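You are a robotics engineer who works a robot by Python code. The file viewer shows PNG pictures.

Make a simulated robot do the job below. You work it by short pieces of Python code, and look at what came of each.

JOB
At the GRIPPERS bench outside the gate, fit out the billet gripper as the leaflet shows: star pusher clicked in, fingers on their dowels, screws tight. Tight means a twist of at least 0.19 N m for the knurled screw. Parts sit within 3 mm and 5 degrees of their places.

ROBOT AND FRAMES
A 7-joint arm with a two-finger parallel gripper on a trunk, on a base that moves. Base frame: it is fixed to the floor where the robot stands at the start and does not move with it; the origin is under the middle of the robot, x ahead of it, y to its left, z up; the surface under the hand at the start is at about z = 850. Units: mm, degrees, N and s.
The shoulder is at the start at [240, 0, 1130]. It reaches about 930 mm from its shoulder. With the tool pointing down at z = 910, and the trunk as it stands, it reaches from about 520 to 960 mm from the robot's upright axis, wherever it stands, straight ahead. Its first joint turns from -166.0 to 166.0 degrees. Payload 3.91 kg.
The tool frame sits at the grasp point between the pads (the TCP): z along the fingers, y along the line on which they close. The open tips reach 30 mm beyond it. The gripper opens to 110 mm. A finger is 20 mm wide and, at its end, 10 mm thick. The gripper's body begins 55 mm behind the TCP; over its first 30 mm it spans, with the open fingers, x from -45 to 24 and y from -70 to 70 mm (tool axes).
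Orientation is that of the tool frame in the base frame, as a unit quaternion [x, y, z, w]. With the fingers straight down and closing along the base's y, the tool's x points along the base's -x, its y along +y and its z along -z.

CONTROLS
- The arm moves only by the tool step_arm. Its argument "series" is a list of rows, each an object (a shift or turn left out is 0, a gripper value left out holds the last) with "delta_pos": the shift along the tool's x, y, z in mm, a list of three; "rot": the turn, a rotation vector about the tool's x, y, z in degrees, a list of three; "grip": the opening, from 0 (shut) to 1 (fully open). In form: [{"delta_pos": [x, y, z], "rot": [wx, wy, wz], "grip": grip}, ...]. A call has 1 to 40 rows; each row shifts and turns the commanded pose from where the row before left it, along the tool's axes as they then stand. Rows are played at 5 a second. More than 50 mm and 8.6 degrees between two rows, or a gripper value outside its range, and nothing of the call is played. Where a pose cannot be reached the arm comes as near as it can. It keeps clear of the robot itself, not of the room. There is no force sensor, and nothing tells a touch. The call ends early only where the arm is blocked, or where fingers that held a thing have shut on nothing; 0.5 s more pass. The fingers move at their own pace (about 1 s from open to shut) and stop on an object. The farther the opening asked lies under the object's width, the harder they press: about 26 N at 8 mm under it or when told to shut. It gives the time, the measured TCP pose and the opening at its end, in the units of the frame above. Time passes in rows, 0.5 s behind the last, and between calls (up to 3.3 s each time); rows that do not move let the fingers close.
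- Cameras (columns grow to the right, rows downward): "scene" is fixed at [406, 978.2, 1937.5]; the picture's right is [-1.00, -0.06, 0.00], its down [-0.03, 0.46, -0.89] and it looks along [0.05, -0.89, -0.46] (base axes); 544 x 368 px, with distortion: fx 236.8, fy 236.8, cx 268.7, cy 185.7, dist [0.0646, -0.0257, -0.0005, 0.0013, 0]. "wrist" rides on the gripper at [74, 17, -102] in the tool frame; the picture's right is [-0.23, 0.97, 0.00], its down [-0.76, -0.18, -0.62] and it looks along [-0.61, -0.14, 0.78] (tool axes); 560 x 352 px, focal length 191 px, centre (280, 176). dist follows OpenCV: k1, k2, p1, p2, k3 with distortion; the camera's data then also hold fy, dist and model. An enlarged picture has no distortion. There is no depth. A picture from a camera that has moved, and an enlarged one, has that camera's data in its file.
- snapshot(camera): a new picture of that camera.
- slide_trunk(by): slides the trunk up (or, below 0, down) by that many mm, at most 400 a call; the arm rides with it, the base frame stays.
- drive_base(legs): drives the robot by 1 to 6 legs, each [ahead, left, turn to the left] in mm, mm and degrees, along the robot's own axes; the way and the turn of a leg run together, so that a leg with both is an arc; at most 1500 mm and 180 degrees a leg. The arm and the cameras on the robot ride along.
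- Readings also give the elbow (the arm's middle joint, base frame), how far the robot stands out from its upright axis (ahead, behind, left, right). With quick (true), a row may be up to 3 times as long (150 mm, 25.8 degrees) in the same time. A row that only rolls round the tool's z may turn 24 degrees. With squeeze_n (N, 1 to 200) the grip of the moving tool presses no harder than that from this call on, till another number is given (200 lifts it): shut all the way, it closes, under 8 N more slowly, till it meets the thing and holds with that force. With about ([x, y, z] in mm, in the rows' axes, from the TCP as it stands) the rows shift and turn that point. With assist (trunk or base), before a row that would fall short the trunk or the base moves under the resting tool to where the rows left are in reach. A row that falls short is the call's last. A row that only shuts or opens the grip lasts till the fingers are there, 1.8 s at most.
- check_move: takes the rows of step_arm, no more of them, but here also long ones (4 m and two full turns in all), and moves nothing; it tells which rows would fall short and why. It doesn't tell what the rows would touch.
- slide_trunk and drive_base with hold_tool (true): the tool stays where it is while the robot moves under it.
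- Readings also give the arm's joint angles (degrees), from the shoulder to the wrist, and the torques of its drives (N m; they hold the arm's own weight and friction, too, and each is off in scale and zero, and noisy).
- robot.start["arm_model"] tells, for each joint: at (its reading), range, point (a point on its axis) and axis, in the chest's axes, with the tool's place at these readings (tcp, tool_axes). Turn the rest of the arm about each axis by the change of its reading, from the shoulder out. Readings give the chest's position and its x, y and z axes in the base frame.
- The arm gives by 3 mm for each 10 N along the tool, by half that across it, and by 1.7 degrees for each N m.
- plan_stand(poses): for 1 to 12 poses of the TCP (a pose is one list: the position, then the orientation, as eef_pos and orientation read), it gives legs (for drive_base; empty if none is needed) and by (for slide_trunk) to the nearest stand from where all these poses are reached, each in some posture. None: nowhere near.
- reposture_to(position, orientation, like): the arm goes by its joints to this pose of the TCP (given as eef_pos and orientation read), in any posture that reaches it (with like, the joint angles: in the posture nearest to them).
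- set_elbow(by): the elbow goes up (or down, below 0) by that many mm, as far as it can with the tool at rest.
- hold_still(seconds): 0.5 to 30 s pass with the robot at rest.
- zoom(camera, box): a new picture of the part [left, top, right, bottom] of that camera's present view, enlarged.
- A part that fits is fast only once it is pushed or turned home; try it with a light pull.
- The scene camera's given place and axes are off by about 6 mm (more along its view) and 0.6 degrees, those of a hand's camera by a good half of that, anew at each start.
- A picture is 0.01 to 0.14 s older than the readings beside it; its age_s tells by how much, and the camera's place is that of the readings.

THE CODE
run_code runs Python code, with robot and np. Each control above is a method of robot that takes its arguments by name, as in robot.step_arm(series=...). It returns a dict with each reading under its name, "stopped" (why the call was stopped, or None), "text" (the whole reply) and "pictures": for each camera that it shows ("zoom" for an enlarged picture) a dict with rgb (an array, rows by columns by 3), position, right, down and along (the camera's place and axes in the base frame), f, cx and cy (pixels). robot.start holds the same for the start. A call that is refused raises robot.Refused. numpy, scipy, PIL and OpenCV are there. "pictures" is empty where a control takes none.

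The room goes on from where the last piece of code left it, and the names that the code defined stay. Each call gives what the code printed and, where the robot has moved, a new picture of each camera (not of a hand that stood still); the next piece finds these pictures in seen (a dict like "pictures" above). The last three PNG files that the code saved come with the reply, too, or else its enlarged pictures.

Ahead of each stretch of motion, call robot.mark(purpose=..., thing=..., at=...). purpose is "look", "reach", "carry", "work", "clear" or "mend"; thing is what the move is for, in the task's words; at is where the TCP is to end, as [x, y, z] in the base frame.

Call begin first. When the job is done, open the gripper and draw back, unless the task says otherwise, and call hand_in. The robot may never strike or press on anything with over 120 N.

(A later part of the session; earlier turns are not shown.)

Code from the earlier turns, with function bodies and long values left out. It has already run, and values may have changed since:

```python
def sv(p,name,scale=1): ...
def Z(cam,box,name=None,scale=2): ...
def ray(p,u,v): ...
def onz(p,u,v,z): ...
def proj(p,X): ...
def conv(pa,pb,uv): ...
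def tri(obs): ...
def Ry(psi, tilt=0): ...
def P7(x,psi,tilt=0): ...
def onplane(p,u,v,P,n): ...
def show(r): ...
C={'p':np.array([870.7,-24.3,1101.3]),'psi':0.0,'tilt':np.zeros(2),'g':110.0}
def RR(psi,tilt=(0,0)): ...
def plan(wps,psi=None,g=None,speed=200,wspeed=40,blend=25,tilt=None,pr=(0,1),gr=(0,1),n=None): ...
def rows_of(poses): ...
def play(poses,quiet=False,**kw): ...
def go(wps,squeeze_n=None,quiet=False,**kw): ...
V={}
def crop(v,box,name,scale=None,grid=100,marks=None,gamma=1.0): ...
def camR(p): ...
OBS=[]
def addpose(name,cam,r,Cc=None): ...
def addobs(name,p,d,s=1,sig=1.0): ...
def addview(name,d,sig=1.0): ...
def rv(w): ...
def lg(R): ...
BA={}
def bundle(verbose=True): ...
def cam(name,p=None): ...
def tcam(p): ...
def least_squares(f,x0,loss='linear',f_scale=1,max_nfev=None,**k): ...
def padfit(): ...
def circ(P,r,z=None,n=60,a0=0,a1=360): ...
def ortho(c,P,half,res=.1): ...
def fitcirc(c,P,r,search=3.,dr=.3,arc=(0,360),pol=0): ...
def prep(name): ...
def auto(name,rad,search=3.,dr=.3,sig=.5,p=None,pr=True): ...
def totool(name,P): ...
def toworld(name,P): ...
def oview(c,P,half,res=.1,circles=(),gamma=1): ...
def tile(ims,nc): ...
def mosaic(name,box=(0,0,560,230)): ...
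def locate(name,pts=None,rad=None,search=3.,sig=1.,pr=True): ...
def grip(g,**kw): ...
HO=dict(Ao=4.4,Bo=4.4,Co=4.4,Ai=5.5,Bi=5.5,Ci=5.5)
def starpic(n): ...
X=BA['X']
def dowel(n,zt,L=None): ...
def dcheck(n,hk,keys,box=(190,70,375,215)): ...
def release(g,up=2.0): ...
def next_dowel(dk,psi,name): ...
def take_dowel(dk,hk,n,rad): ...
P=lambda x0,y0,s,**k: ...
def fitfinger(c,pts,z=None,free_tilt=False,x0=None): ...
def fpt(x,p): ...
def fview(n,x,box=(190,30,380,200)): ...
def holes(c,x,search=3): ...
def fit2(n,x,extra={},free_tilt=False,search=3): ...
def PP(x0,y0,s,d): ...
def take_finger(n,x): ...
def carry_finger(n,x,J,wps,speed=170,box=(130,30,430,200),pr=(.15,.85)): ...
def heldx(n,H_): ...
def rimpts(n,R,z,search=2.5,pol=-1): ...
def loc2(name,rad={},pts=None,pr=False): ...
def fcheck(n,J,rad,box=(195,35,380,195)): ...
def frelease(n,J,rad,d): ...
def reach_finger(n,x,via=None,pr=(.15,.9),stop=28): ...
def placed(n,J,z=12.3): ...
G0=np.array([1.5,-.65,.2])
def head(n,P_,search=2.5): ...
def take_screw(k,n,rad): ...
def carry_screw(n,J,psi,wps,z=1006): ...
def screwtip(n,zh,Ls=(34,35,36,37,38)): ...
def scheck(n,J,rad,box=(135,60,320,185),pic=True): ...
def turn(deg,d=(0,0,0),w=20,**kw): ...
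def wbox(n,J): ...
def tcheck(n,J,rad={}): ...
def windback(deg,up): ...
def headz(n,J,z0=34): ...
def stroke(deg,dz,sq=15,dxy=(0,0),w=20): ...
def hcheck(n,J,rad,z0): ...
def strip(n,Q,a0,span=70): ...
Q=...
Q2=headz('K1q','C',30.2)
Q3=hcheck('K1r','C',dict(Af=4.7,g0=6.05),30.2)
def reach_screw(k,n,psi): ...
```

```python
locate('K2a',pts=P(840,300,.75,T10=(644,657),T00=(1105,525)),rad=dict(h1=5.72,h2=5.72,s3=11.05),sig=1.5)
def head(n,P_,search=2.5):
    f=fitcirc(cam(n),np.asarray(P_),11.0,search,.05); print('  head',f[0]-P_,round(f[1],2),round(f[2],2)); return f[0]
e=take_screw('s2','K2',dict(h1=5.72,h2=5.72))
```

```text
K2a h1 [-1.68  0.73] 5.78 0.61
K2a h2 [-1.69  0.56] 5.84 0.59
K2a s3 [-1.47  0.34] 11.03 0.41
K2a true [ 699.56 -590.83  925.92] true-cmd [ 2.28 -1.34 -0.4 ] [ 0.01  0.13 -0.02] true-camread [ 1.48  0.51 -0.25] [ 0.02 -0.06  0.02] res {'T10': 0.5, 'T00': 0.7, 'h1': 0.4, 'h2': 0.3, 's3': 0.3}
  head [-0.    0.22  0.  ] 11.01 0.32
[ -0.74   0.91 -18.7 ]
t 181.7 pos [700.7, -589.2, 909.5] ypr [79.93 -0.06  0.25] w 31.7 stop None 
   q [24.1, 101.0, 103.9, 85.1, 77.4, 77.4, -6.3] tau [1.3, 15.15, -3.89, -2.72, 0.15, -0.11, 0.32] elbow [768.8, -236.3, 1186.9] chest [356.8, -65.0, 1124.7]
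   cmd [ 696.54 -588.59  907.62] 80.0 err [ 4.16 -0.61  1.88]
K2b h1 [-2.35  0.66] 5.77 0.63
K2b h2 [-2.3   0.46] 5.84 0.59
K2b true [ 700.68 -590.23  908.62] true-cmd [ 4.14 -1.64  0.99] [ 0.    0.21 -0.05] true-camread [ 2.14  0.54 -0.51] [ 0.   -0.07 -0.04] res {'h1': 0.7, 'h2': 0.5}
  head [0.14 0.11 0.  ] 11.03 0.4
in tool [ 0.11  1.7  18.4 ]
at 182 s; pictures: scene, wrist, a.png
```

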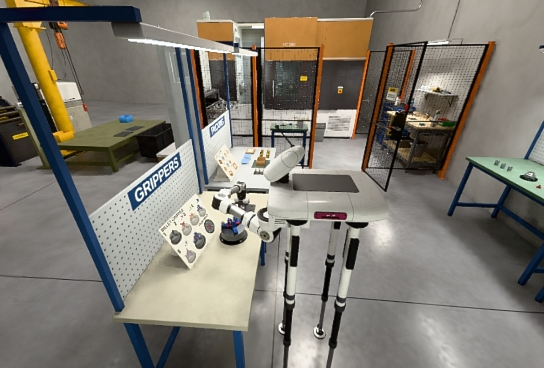

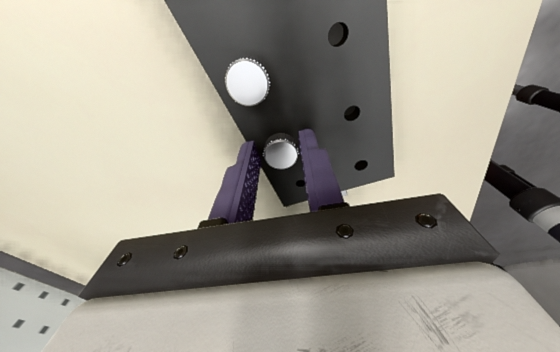

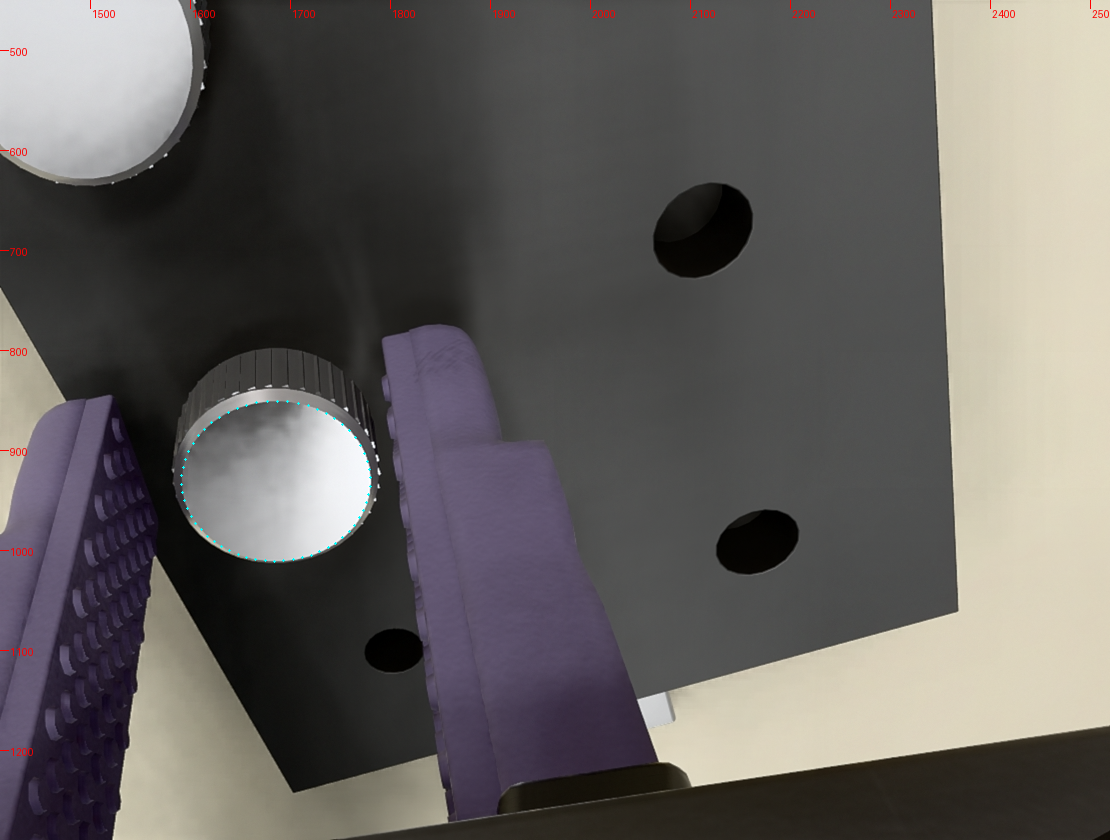

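```python
def recentre(k,n,e,rad):
    go([C['p']+RR(C['psi'])@(e-[0,0,17.3])],n=1)
    mosaic(n,(235,75,420,215)); locate(n,rad=rad,pr=False); e=totool(n,head(n,X[k])); print('in tool',e); return e
e=recentre('s2','K2b2',e,dict(h1=5.72,h2=5.72)); assert abs(e[1])<1.1
zh=e[2]; r=grip(0); assert 21<r['grip_width']<25
def carry_screw(n,J,psi,wps,z=1004):
    tgt=np.r_[X[J+'o'][:2],z]-G0; p0=C['p'].copy()
    ps=plan([np.r_[p0[:2],985]]+wps+[np.r_[tgt[:2],1038],tgt],psi=psi,pr=(.14,.97),speed=160,blend=30,wspeed=42)
    ck=robot.check_move(series=rows_of(ps[:40]))['text']; print(len(ps),ck); assert 'every row' in ck
    robot.mark(purpose='carry',thing='knurled screw',at=tgt.tolist()); play(ps)
    mosaic(n,wbox(n,J)); prep(n); c=cam(n)
    crop(V[n],V[n]['box'],'a.png',.6,marks=[(proj(c,[X[k]+[0,0,12.3] for k in HO]),'cyan')],gamma=.8)
    crop(V[n],(1540,660,1820,1050),'b.png',2,gamma=.6)
carry_screw('K2c','B',230,[],z=944.3+8+36.5+zh)
```

```text
t 182.1 pos [697.6, -589.3, 907.2] ypr [79.86 -0.06  0.25] w 31.7 stop None 
   q [24.2, 100.8, 104.0, 85.3, 77.6, 77.2, -6.6] tau [1.45, 14.97, -3.65, -2.54, 0.19, -0.19, 0.28] elbow [766.3, -242.9, 1184.1] chest [356.8, -65.0, 1124.7]
   cmd [ 694.85 -588.4   906.52] 80.0 err [ 2.75 -0.9   0.68]
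K2b2 true [ 698.52 -590.15  906.17] true-cmd [ 3.67 -1.75 -0.35] [ 0.05  0.18 -0.1 ] true-camread [ 1.44 -0.44 -0.23] [-0.02 -0.05 -0.03] res {'h1': 0.1, 'h2': 0.3}
  head [0.07 0.15 0.  ] 11.08 0.4
in tool [-0.21 -0.35 15.95]
t 182.9 pos [698.4, -588.0, 907.5] ypr [79.86 -0.06  0.25] w 23.0 stop None 
   q [24.1, 100.9, 104.0, 85.5, 77.6, 77.2, -6.7] tau [1.3, 14.93, -3.96, -2.97, 0.13, -0.12, 0.34] elbow [768.3, -241.2, 1185.1] chest [356.9, -64.9, 1124.7]
   cmd [ 694.85 -588.4   906.52] 80.0 err [3.55 0.4  0.98]
29 every row is in reach
t 189.1 pos [689.9, -392.8, 1005.1] ypr [-130.05   -0.01   -0.26] w 22.9 stop None 
   q [-8.5, 111.1, 88.0, 121.9, 70.6, 80.5, -162.0] tau [1.0, 9.81, -3.45, -3.21, 0.19, -0.15, 0.32] elbow [794.4, -49.7, 1257.6] chest [357.7, -64.0, 1126.3]
   cmd [ 688.95 -393.04 1004.55] 230.0 err [0.95 0.24 0.55]
at 189 s; pictures: scene, wrist, a.png, b.png
```

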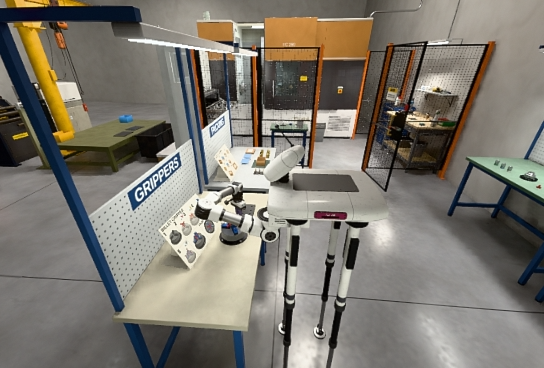

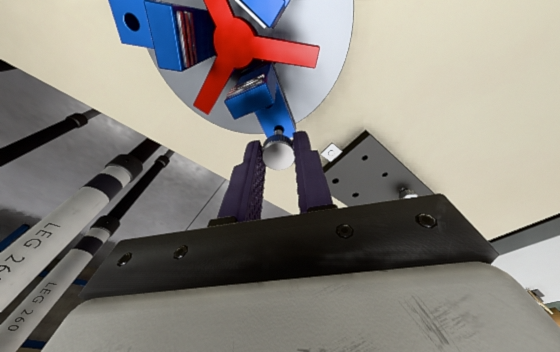

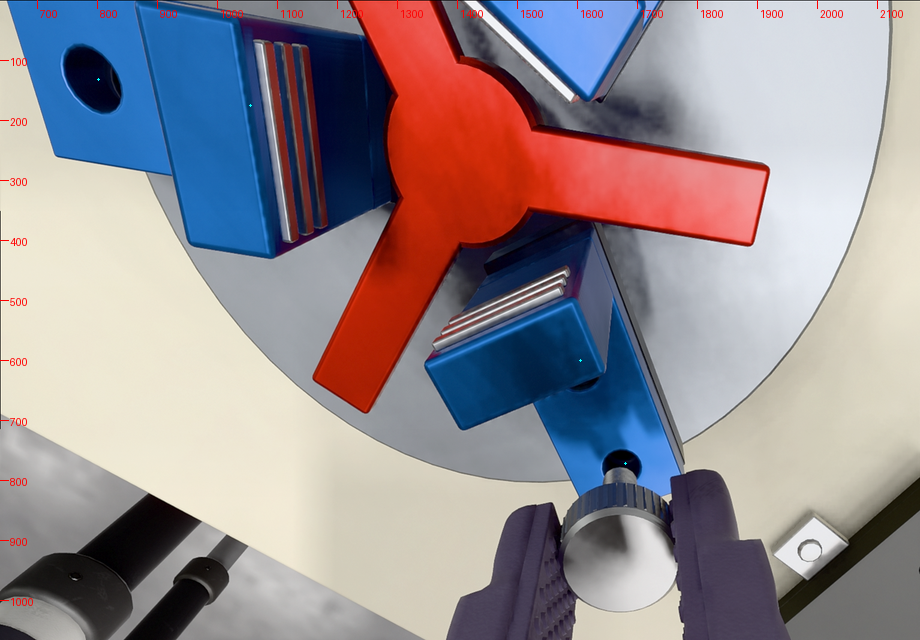

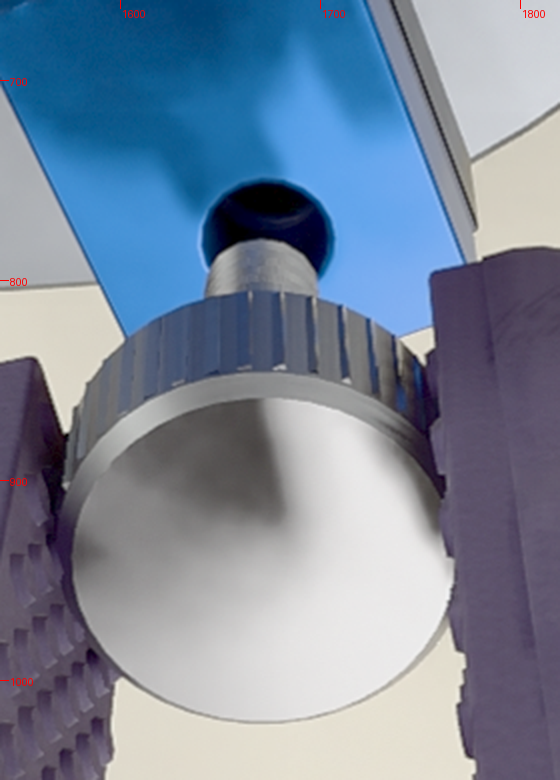

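```python
loc2('K2c',dict(Af=4.75,Bf=4.8),pr=True)
h,b=screwtip('K2c',zh,(34,36,35.4)); hT=totool('K2c',h); tT=totool('K2c',b-[0,0,.6]); e=toworld('K2c',tT)-X['Bo']; print(e)
aim=(X['Bf']-X['Bo'])[:2]*.7
assert np.abs((b-h)[:2]).max()<1.3
r=go([C['p']+np.r_[aim-e[:2],-(e[2]-14.5)]],n=2)
e=scheck('K2d','B',dict(Af=4.75),box=wbox('','B'))
```

```text
K2c Af [-0.02  0.01] 4.63 0.52
K2c Bf [-0.07 -0.09] 4.77 0.38
K2c true [ 690.25 -393.77 1004.94] true-cmd [ 1.31 -0.73  0.39] [-0.02  0.24  0.  ] rim 42 / 43 {'Af': 0.3, 'Bf': 1.3}
  head [0.7  0.64 0.  ] 10.98 0.37
top [ 0.94  0.12 15.95] (np.float64(10.984608301910573), np.float64(0.3704088795460144)) [ 0.94  0.12 15.95]
34 [  0.01   0.69 -34.  ] (np.float64(3.8409532825788473), np.float64(0.6103833441002632))
36 [ -0.83   0.09 -36.  ] (np.float64(3.9217151181511065), np.float64(0.6104815536100126))
35.4 [ -0.55   0.29 -35.4 ] (np.float64(3.8639579180602364), np.float64(0.610943743252213))
[-0.1   0.85 21.01]
t 189.9 pos [688.6, -393.5, 999.2] ypr [-130.05   -0.01   -0.26] w 22.9 stop None 
   q [-8.1, 110.8, 88.9, 122.0, 71.3, 80.0, -162.4] tau [1.31, 10.19, -3.48, -3.14, 0.21, -0.19, 0.32] elbow [795.6, -52.1, 1255.8] chest [357.7, -64.0, 1126.3]
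   cmd [ 688.67 -393.82  998.03] 230.0 err [-0.07  0.32  1.17]
K2d true [ 689.63 -394.82  998.67] true-cmd [ 0.96 -1.    0.63] [-0.02  0.24  0.01] rim 36 / 37 {'Af': 0.3}
  tip-jawhole [-0.74 -0.21 14.75] head [-0.19 -0.49 50.75] slip [-0.02  0.01  0.  ] 10.99
at 190 s; pictures: scene, wrist, a.png
```

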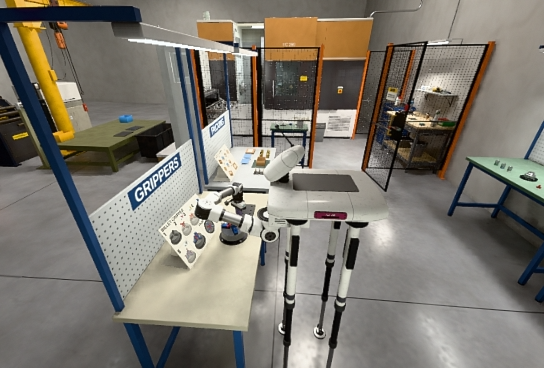

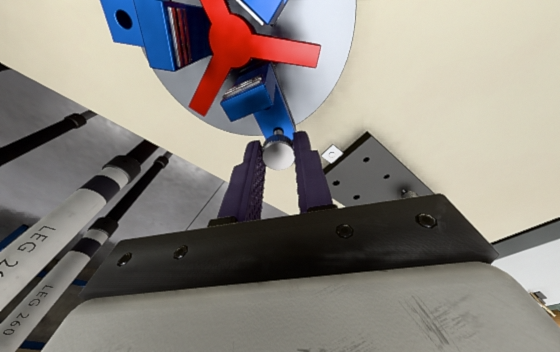

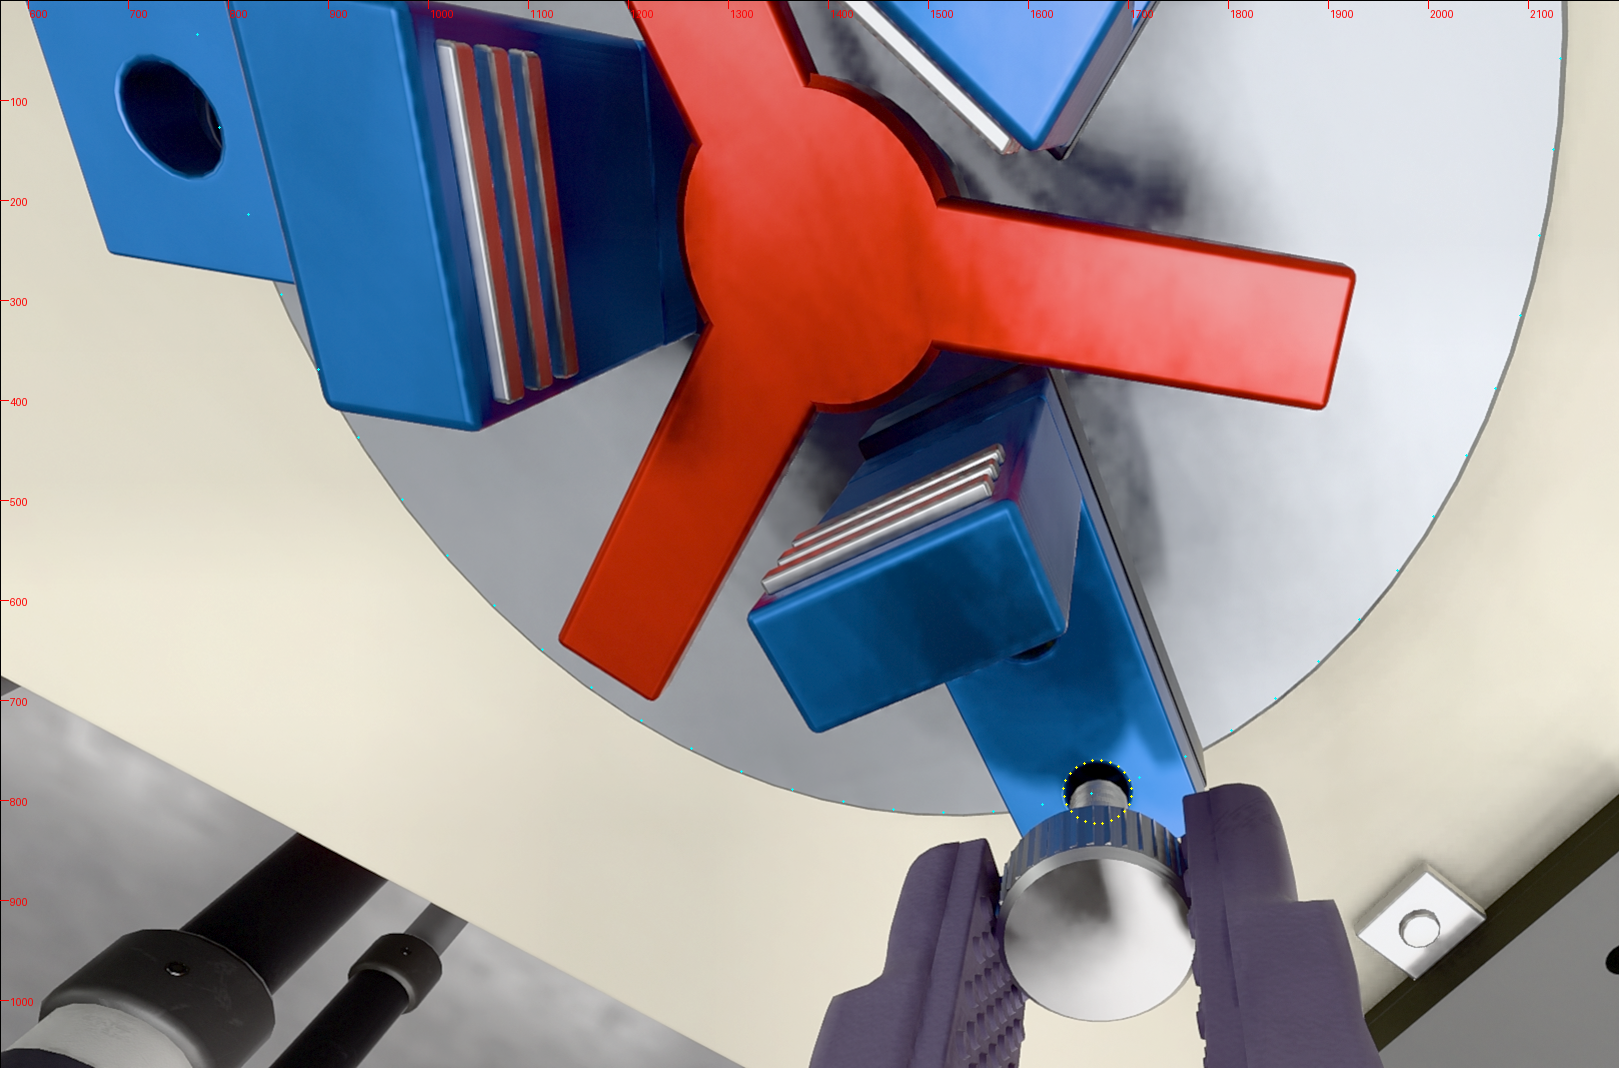

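```python
def scheck(n,J,rad):
    mosaic(n,wbox(n,J)); loc2(n,rad); c=cam(n); f=fitcirc(c,toworld(n,hT),11,2.5,.05)
    e=toworld(n,tT)-X[J+'o']; print('  tip-jawhole',e,'head',toworld(n,hT)-X[J+'o'],'slip',totool(n,f[0])-hT,round(f[1],2))
    crop(V[n],V[n]['box'],'a.png',.6,gamma=.7,marks=[(proj(c,circ(X[J+'f'],4.8,n=24)),'yellow'),(proj(c,circ(X['H'],80)),'cyan')])
    return e
r=go([C['p']+[.35,.25,-1],C['p']+[.35,.25,-6]],n=3,blend=1)
e=scheck('K2e','B',dict(Af=4.7)); assert e[2]<10.5
r=go([C['p']+[-.7*e[0],-.7*e[1],-(e[2]-1.8)]],n=3)
e=scheck('K2f','B',dict(Af=4.7))
robot.mark(purpose='work',thing='knurled screw',at=(C['p']+[0,0,-4.5]).tolist())
r=go([C['p']+[-e[0],-e[1],-.5],C['p']+[-e[0],-e[1],-e[2]-3]],n=3,blend=1)
e=scheck('K2g','B',dict(Af=4.7)); Q=headz('K2g','B',35.5)
```

```text
t 191.0 pos [690.4, -393.7, 993.5] ypr [-130.05   -0.16   -0.2 ] w 22.9 stop None 
   q [-8.0, 110.4, 89.7, 122.2, 72.1, 79.4, -162.5] tau [1.25, 10.15, -3.74, -3.23, 0.1, -0.05, 0.34] elbow [794.4, -54.0, 1251.3] chest [357.7, -64.0, 1126.3]
   cmd [ 689.02 -393.57  992.03] 230.0 err [ 1.38 -0.13  1.47]
K2e true [ 690.12 -394.62  992.21] true-cmd [ 1.1  -1.05  0.18] [-0.03  0.21 -0.03] rim 24 / 25 {'Af': 0.3}
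  tip-jawhole [-0.22 -0.02  8.29] head [ 0.31 -0.3  44.29] slip [-0.01  0.02 -0.  ] 10.99
t 191.8 pos [689.3, -394.6, 987.1] ypr [-130.05   -0.16   -0.2 ] w 22.9 stop None 
   q [-7.8, 110.1, 90.4, 122.4, 72.8, 78.9, -162.6] tau [1.09, 10.01, -3.39, -3.2, 0.15, -0.15, 0.35] elbow [793.7, -52.6, 1249.9] chest [357.7, -63.9, 1126.3]
   cmd [ 689.17 -393.55  985.55] 230.0 err [ 0.13 -1.05  1.55]
K2f true [ 690.54 -395.06  986.43] true-cmd [ 1.38 -1.51  0.89] [ 0.02  0.25 -0.03] rim 18 / 20 {'Af': 0.2}
  tip-jawhole [ 0.17 -0.42  2.51] head [ 0.73 -0.73 38.51] slip [-0.01  0.01  0.  ] 10.99
t 192.6 pos [689.7, -393.3, 984.6] ypr [-130.05   -0.16   -0.2 ] w 22.9 stop None 
   q [-7.9, 110.0, 90.8, 122.6, 73.2, 78.6, -162.8] tau [1.81, 8.58, -1.32, -2.66, 0.27, -0.2, 0.33] elbow [795.6, -53.9, 1250.9] chest [357.4, -63.7, 1126.5]
   cmd [ 689.   -393.14  980.04] 230.0 err [ 0.7  -0.16  4.56]
K2g true [ 690.1  -393.9   984.01] true-cmd [ 1.1  -0.76  3.97] [-0.07  0.12 -0.03] rim 19 / 20 {'Af': 0.2}
  tip-jawhole [-0.15  0.68  0.08] head [ 0.32  0.42 36.08] slip [ 0.05 -0.02 -0.  ] 10.94
  head top over jaw [-0.11  0.15 35.26] r 11.03 score 0.35 in tool [ 0.47 -0.03 16.78]
at 193 s; pictures: scene, wrist, a.png
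```

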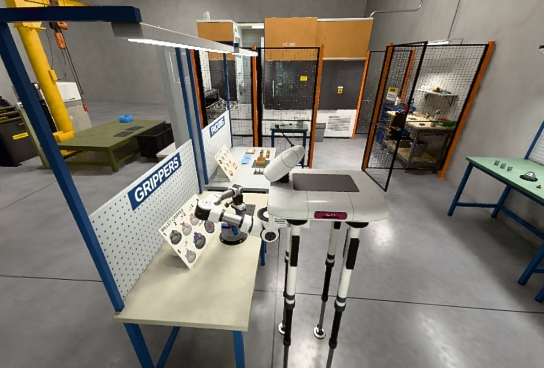

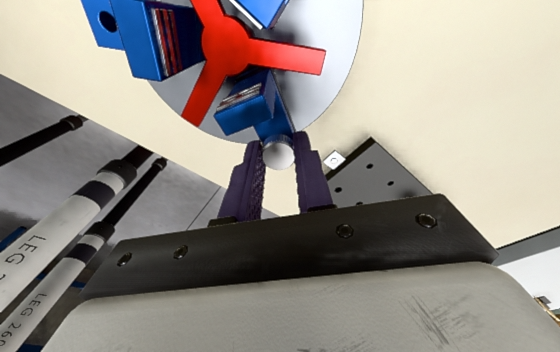

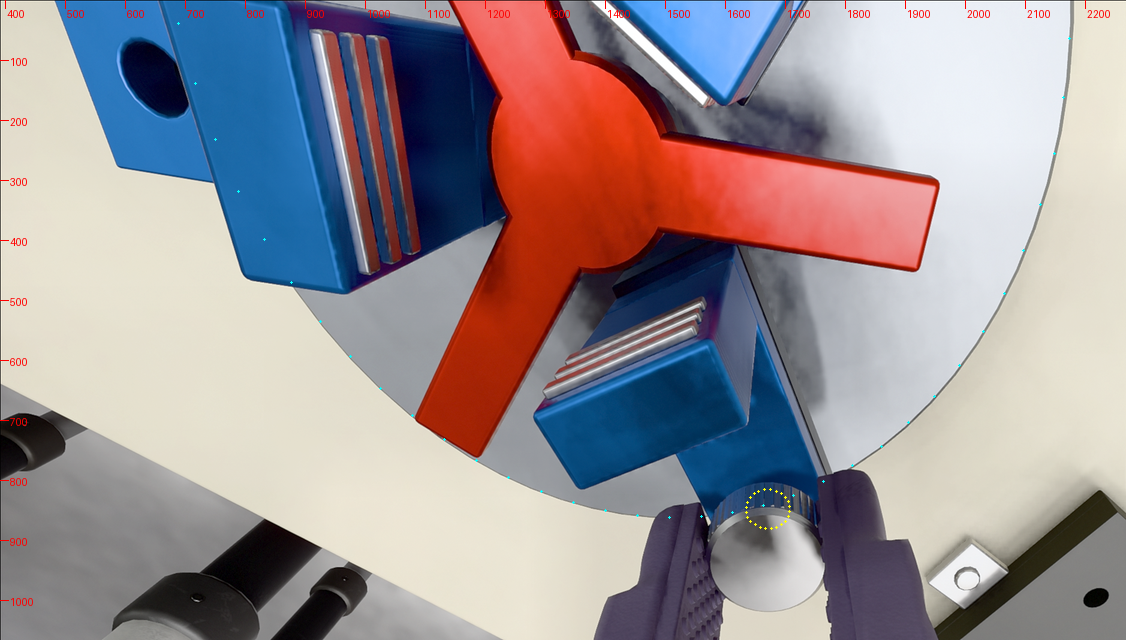

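```python
r=turn(-330,[0,.1,-1.0])
Q=hcheck('K2h','B',{},34.2); print(toworld('K2h',hT)-X['Bo'])
```

```text
t 196.6 pos [689.2, -392.9, 982.3] ypr [-99.73  -0.09  -0.07] w 22.9 stop None 
   q [-6.2, 90.1, 79.8, 122.6, 84.4, 98.4, 163.0] tau [1.4, 9.8, -2.71, -1.8, 0.22, 0.04, 0.33] elbow [817.8, -57.6, 1128.9] chest [356.1, -65.3, 1124.3]
   cmd [ 689.   -393.04  979.04] -100.0 err [0.2  0.14 3.26]
K2h true [ 690.15 -393.91  982.76] true-cmd [ 1.15 -0.88  3.73] [-0.06  0.05  0.22] rim 43 / 43 {}
  head top over jaw [-0.32  0.14 33.96] r 11.08 score 0.42 in tool [ 0.38 -0.07 16.83]
[-0.03  0.67 34.84]
at 197 s; pictures: scene, wrist, a.png
```

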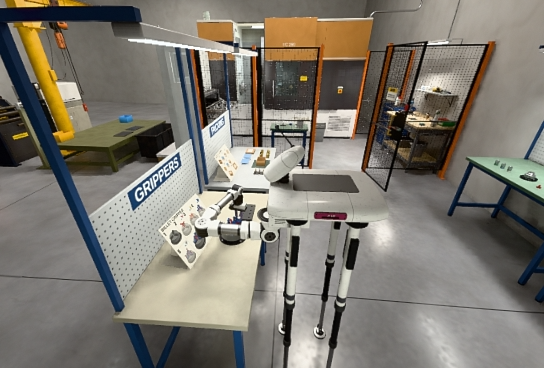

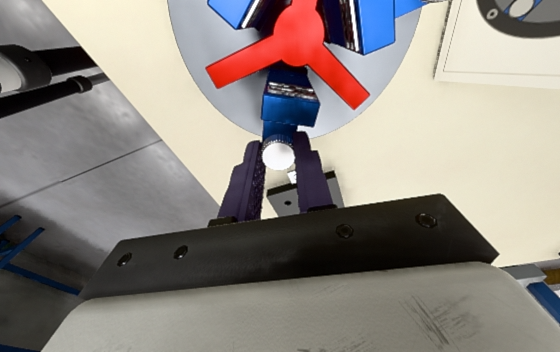

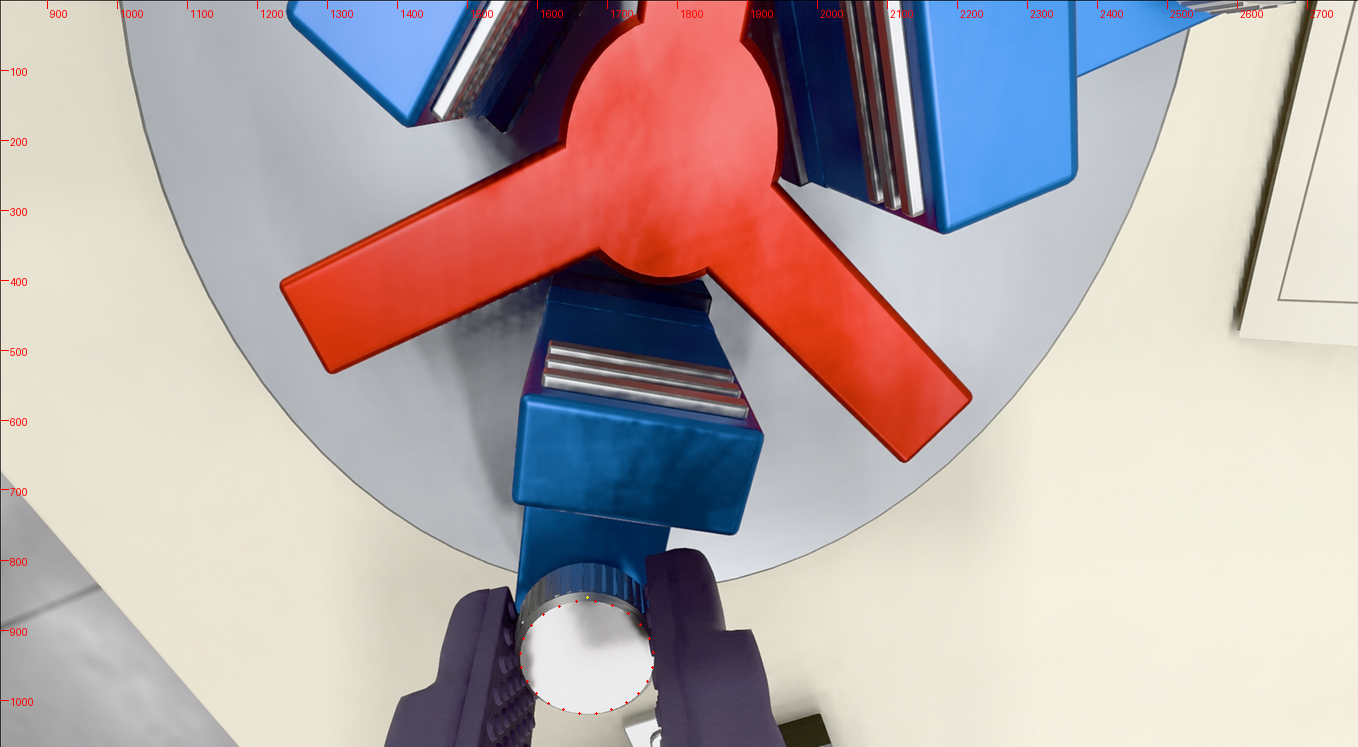

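```python
def rundown(tag,J,Q,up,deg,rad={}):
    for i in range(3):
        windback(deg,up if i==0 else 0)
        r=stroke(deg,-1.15,sq=200); z0=Q[2]
        Q=hcheck(tag+'r%d'%i,J,rad,Q[2]-932-1.15)
        if r['joint torques'][6]>.46 or z0-Q[2]<.6: print('STOP'); break
    return Q
Q=rundown('K2','B',Q,3.8,332)
```

```text
t 200.6 pos [689.4, -392.6, 982.5] ypr [-127.69    0.      0.  ] w 30.5 stop None 
   q [-7.9, 111.6, 91.5, 122.7, 72.3, 77.3, -164.7] tau [1.13, 10.32, -3.56, -3.05, 0.13, -0.2, 0.33] elbow [795.9, -53.2, 1260.0] chest [356.3, -65.5, 1125.1]
   cmd [ 689.   -393.04  982.84] 232.0 err [ 0.4   0.44 -0.34]
t 205.0 pos [688.5, -394.0, 982.5] ypr [-99.98  -0.26  -0.22] w 22.7 stop None 
   q [-6.4, 89.0, 80.1, 123.0, 85.4, 98.6, 163.2] tau [0.25, 10.62, -3.45, -1.55, -0.11, 0.24, 0.31] elbow [819.1, -59.8, 1130.1] chest [357.0, -65.3, 1129.8]
   cmd [ 689.   -393.04  981.69] -100.0 err [-0.5  -0.96  0.81]
K2r0 true [ 690.49 -393.48  981.97] true-cmd [ 1.5  -0.44  0.28] [-0.18  0.11  0.04] rim 43 / 43 {}
  head top over jaw [-0.07  0.03 32.81] r 11.09 score 0.46 in tool [-0.14 -0.07 17.18]
t 209.3 pos [690.5, -392.8, 981.5] ypr [-127.9     0.05    0.15] w 30.6 stop None 
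   q [-8.0, 110.5, 91.4, 123.0, 73.4, 77.8, -165.0] tau [1.58, 10.16, -3.49, -3.12, 0.11, -0.02, 0.37] elbow [798.1, -51.8, 1251.6] chest [356.8, -64.4, 1126.6]
   cmd [ 689.   -393.04  981.69] 232.0 err [ 1.5   0.24 -0.19]
t 213.9 pos [689.2, -392.0, 980.6] ypr [-99.98   0.18   0.15] w 22.8 stop None 
   q [-6.3, 90.0, 80.0, 122.8, 84.6, 98.5, 163.3] tau [1.08, 11.47, -4.81, -3.06, 1.24, -0.25, 0.34] elbow [818.5, -57.8, 1128.0] chest [356.5, -65.2, 1124.1]
   cmd [ 689.   -393.04  980.54] -100.0 err [0.2  1.04 0.06]
K2r1 true [ 690.46 -393.29  980.46] true-cmd [ 1.47 -0.25 -0.08] [ 0.07 -0.11 -0.06] rim 43 / 43 {}
  head top over jaw [-0.11  0.05 31.73] r 11.06 score 0.45 in tool [-0.39 -0.1  16.75]
t 218.2 pos [688.5, -392.3, 980.5] ypr [-127.64   -0.05    0.1 ] w 30.8 stop None 
   q [-7.9, 110.8, 91.4, 122.9, 73.0, 77.7, -165.1] tau [0.91, 9.84, -3.39, -3.11, 0.15, -0.01, 0.36] elbow [795.0, -54.2, 1253.2] chest [357.0, -64.6, 1125.1]
   cmd [ 689.   -393.04  980.54] 232.0 err [-0.5   0.74 -0.04]
t 222.8 pos [690.3, -392.3, 980.1] ypr [-100.14    0.01    0.16] w 22.7 stop None 
   q [-6.2, 89.2, 80.2, 122.9, 85.4, 98.6, 163.3] tau [0.58, 11.3, -4.42, -2.61, 0.75, 0.2, 0.31] elbow [819.5, -58.4, 1127.8] chest [356.4, -65.4, 1126.7]
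   cmd [ 689.   -393.04  979.39] -100.0 err [1.3  0.74 0.71]
K2r2 true [ 690.14 -393.71  979.93] true-cmd [ 1.15 -0.68  0.55] [-0.05 -0.11 -0.12] rim 43 / 43 {}
  head top over jaw [-0.3   0.14 30.49] r 11.09 score 0.45 in tool [ 0.17 -0.06 17.47]
at 223 s; pictures: scene, wrist, a.png
```

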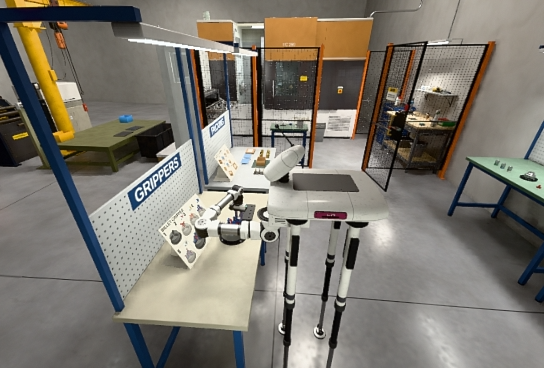

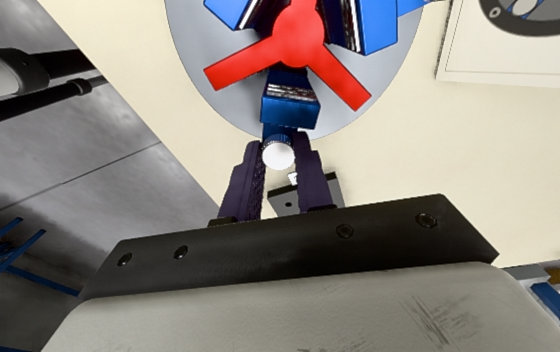

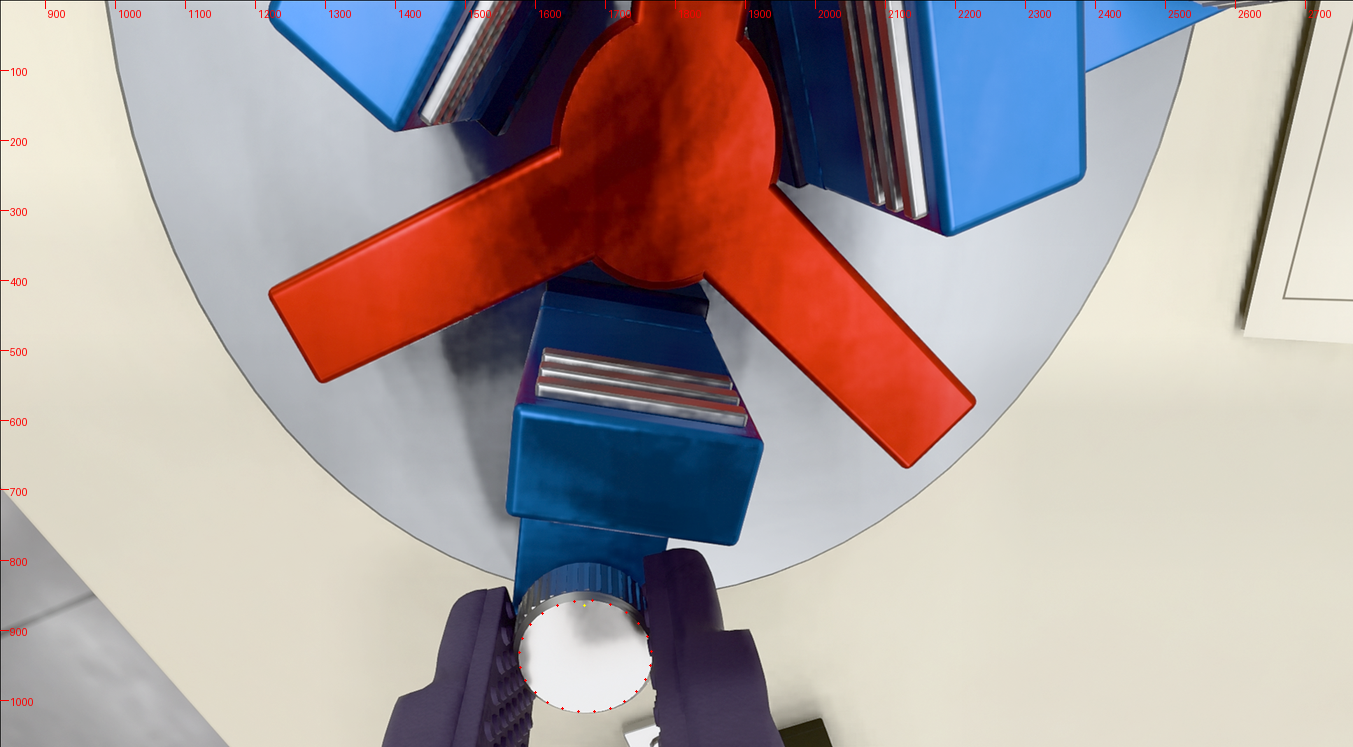

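```python
def twist(a,n=2): return play([(C['p'].copy(),C['psi']-a*k/n,C['tilt'],None) for k in range(1,n+1)])
def tighten(tag,J,first,back=332):
    windback(back,0); r=stroke(first,-.4,sq=200); left=back-first
    while r['joint torques'][6]<.45 and left>=80:
        r=twist(48,2); left-=48
    Qa=hcheck(tag+'t0',J,{},30.2); a0=C['psi']+180-14-16
    r=twist(31.5)
    Qb=hcheck(tag+'t1',J,{},30.2)
    tile([strip(tag+'t0',Qa,a0),strip(tag+'t1',Qb,a0)],1).save('b.png'); return Qb
Q=tighten('K2','B',200)
```

```text
t 226.8 pos [688.5, -393.2, 979.0] ypr [-127.79   -0.21   -0.1 ] w 30.8 stop None 
   q [-8.0, 109.6, 91.1, 123.0, 73.8, 78.4, -165.4] tau [0.68, 10.3, -3.55, -3.26, 0.2, -0.03, 0.33] elbow [796.2, -50.2, 1247.6] chest [357.1, -63.6, 1126.0]
   cmd [ 689.   -393.04  979.39] 232.0 err [-0.5  -0.16 -0.39]
t 230.3 pos [689.1, -393.1, 979.6] ypr [32.27  0.08  0.14] w 22.7 stop None 
   q [-7.0, 94.8, 83.0, 122.8, 82.1, 93.2, 31.5] tau [0.4, 10.6, -3.83, -2.88, 0.81, -0.02, 0.49] elbow [816.5, -55.7, 1160.7] chest [357.0, -63.5, 1125.7]
   cmd [ 689.   -393.04  978.99] 32.0 err [ 0.1  -0.06  0.61]
K2t0 true [ 689.26 -394.87  981.53] true-cmd [ 0.27 -1.84  2.54] [-0.03  0.1   0.22] rim 23 / 23 {}
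  head top over jaw [ 0.16 -0.49 31.27] r 11.05 score 0.28 in tool [-1.54 -0.14 18.28]
t 231.5 pos [690.4, -392.9, 979.6] ypr [0.92 0.11 0.12] w 22.7 stop None 
   q [-6.9, 93.5, 82.3, 122.7, 82.8, 94.6, 62.7] tau [1.92, 10.29, -3.74, -1.17, -0.34, -0.6, 0.41] elbow [820.6, -54.8, 1154.0] chest [357.3, -63.6, 1125.7]
   cmd [ 689.   -393.04  978.99] 0.5 err [1.4  0.14 0.61]
K2t1 true [ 690.93 -393.61  980.09] true-cmd [ 1.93 -0.58  1.11] [0.1  0.09 0.54] rim 30 / 38 {}
  head top over jaw [ 0.01  0.05 30.29] r 10.99 score 0.34 in tool [ 0.44 -0.05 17.83]
at 232 s; pictures: scene, wrist, a.png, b.png
```

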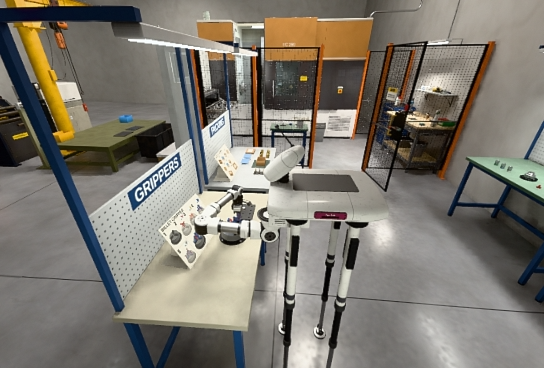

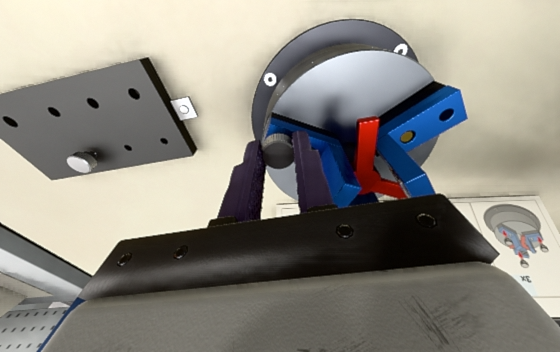

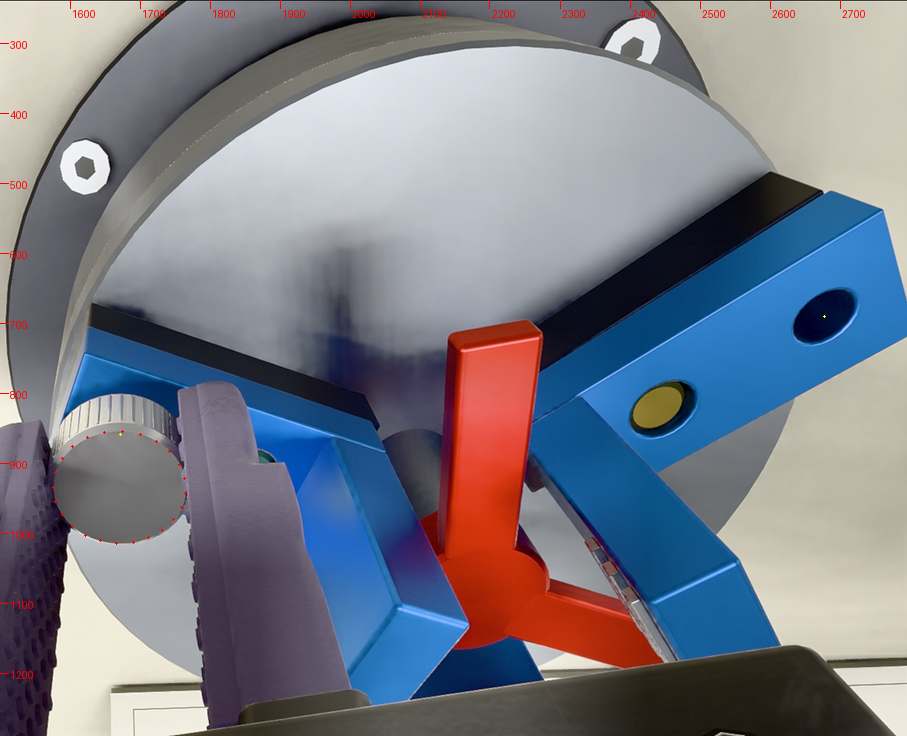

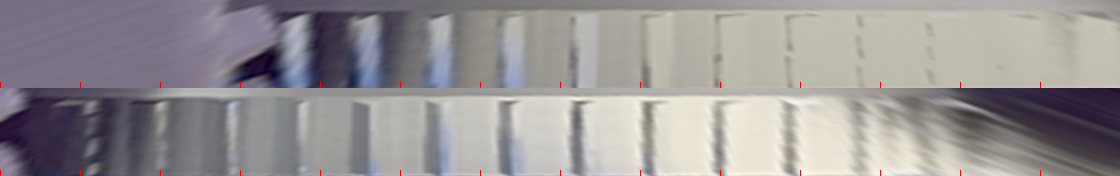

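```python
reach_screw('s3','K3a',110)
sp=Z('scene',[212,212,256,245],'c.png')
```

```text
20 every row is in reach
t 236.6 pos [697.5, -638.4, 928.7] ypr [110.2   -0.23  -0.12] w 35.5 stop None 
   q [31.5, 95.8, 96.9, 72.4, 82.3, 85.5, -33.3] tau [0.9, 16.36, -3.61, -1.9, 0.19, -0.2, 0.33] elbow [745.7, -279.5, 1156.8] chest [357.2, -63.6, 1126.4]
   cmd [ 696.32 -639.22  926.37] 110.0 err [1.18 0.82 2.33]
at 237 s; pictures: scene, wrist, a.png, c.png
```

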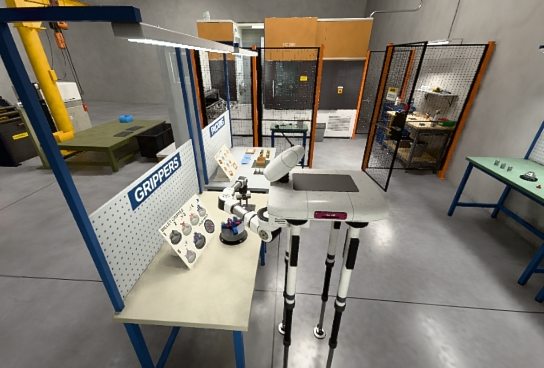

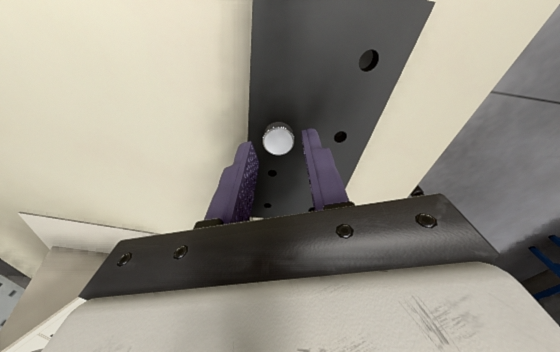

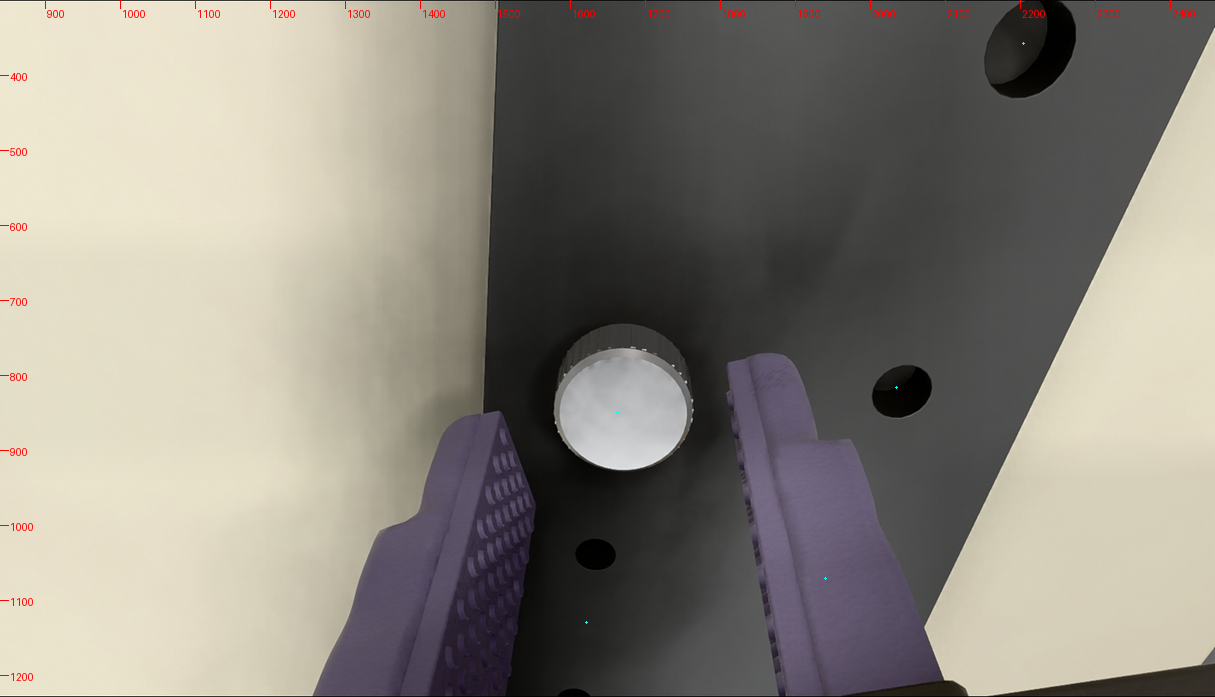

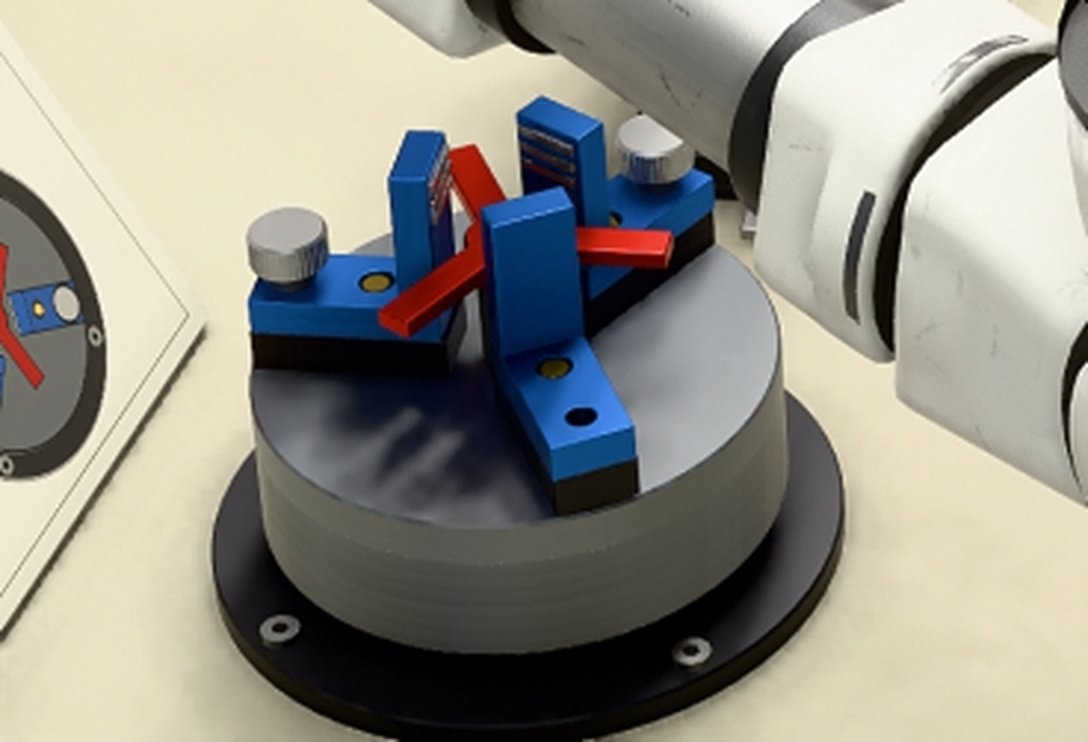

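```python
mosaic('K3a',(235,35,410,185))
locate('K3a',rad=dict(h3=5.75,hs=6.8,s3=11.05))
dl=X['s3']-toworld('K3a',[0,0,17.0]); print(dl)
go([C['p']+[dl[0],dl[1],-6],C['p']+dl],n=4,g=32)
mosaic('K3b',(235,35,420,185)); locate('K3b',rad=dict(h3=5.75,hs=6.8,s3=11.05),pr=False); e=totool('K3b',head('K3b',X['s3'])); print(e)
if np.abs(e[:2]).max()>1.0: e=recentre('s3','K3b2',e,dict(h3=5.75,s3=11.05))
assert np.abs(e[:2]).max()<1.3
zh=e[2]; r=grip(0); assert 21<r['grip_width']<25
carry_screw('K3c','A',234,[[660,-390,1050]],z=944.3+8+36.5+zh)
```

```text
K3a h3 [-1.22  0.73] 5.81 0.6
K3a hs [-1.21  0.56] 6.86 0.56
K3a s3 [-1.07  0.54] 11.03 0.37
K3a true [ 697.29 -639.58  927.83] true-cmd [ 0.97 -0.36  1.46] [ 0.23 -0.11  0.17] true-camread [ 1.51 -0.09 -0.49] [-0.04 -0.09  0.03] res {'h3': 1.0, 'hs': 0.1, 's3': 0.4}
[  0.5   -0.35 -20.56]
t 237.7 pos [698.5, -640.0, 906.3] ypr [110.2   -0.23  -0.12] w 31.8 stop None 
   q [31.8, 94.1, 98.1, 72.0, 83.5, 83.9, -33.1] tau [1.2, 16.5, -3.79, -1.99, 0.13, -0.22, 0.29] elbow [744.9, -282.5, 1150.1] chest [357.2, -63.6, 1126.4]
   cmd [ 696.81 -639.57  905.82] 110.0 err [ 1.69 -0.43  0.48]
K3b true [ 698.43 -640.48  905.73] true-cmd [ 1.62 -0.91 -0.08] [ 0.23 -0.08  0.18] true-camread [1.1  0.9  0.51] [ 0.03 -0.13  0.08] res {'h3': 0.9, 'hs': 0.2, 's3': 1.2}
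  head [ 0.02 -0.08  0.  ] 11.02 0.45
[-0.65  0.41 15.46]
t 238.5 pos [698.4, -640.0, 906.4] ypr [110.2   -0.23  -0.12] w 22.9 stop None 
   q [31.8, 94.1, 98.1, 72.0, 83.5, 83.9, -33.1] tau [1.12, 16.46, -3.7, -2.19, 0.12, -0.12, 0.33] elbow [744.9, -282.5, 1150.1] chest [357.2, -63.5, 1126.4]
   cmd [ 696.81 -639.57  905.82] 110.0 err [ 1.59 -0.43  0.58]
24 every row is in reach
t 243.6 pos [691.3, -274.0, 1006.3] ypr [-126.1    -0.05   -0.15] w 22.9 stop None 
   q [-30.2, 107.5, 80.2, 137.8, 71.0, 83.5, -161.8] tau [1.53, 8.62, -2.77, -3.27, 0.16, -0.11, 0.31] elbow [768.5, 76.7, 1243.6] chest [357.3, -63.5, 1126.1]
   cmd [ 691.19 -275.2  1004.06] 234.0 err [0.11 1.2  2.24]
at 244 s; pictures: scene, wrist, a.png, b.png
```

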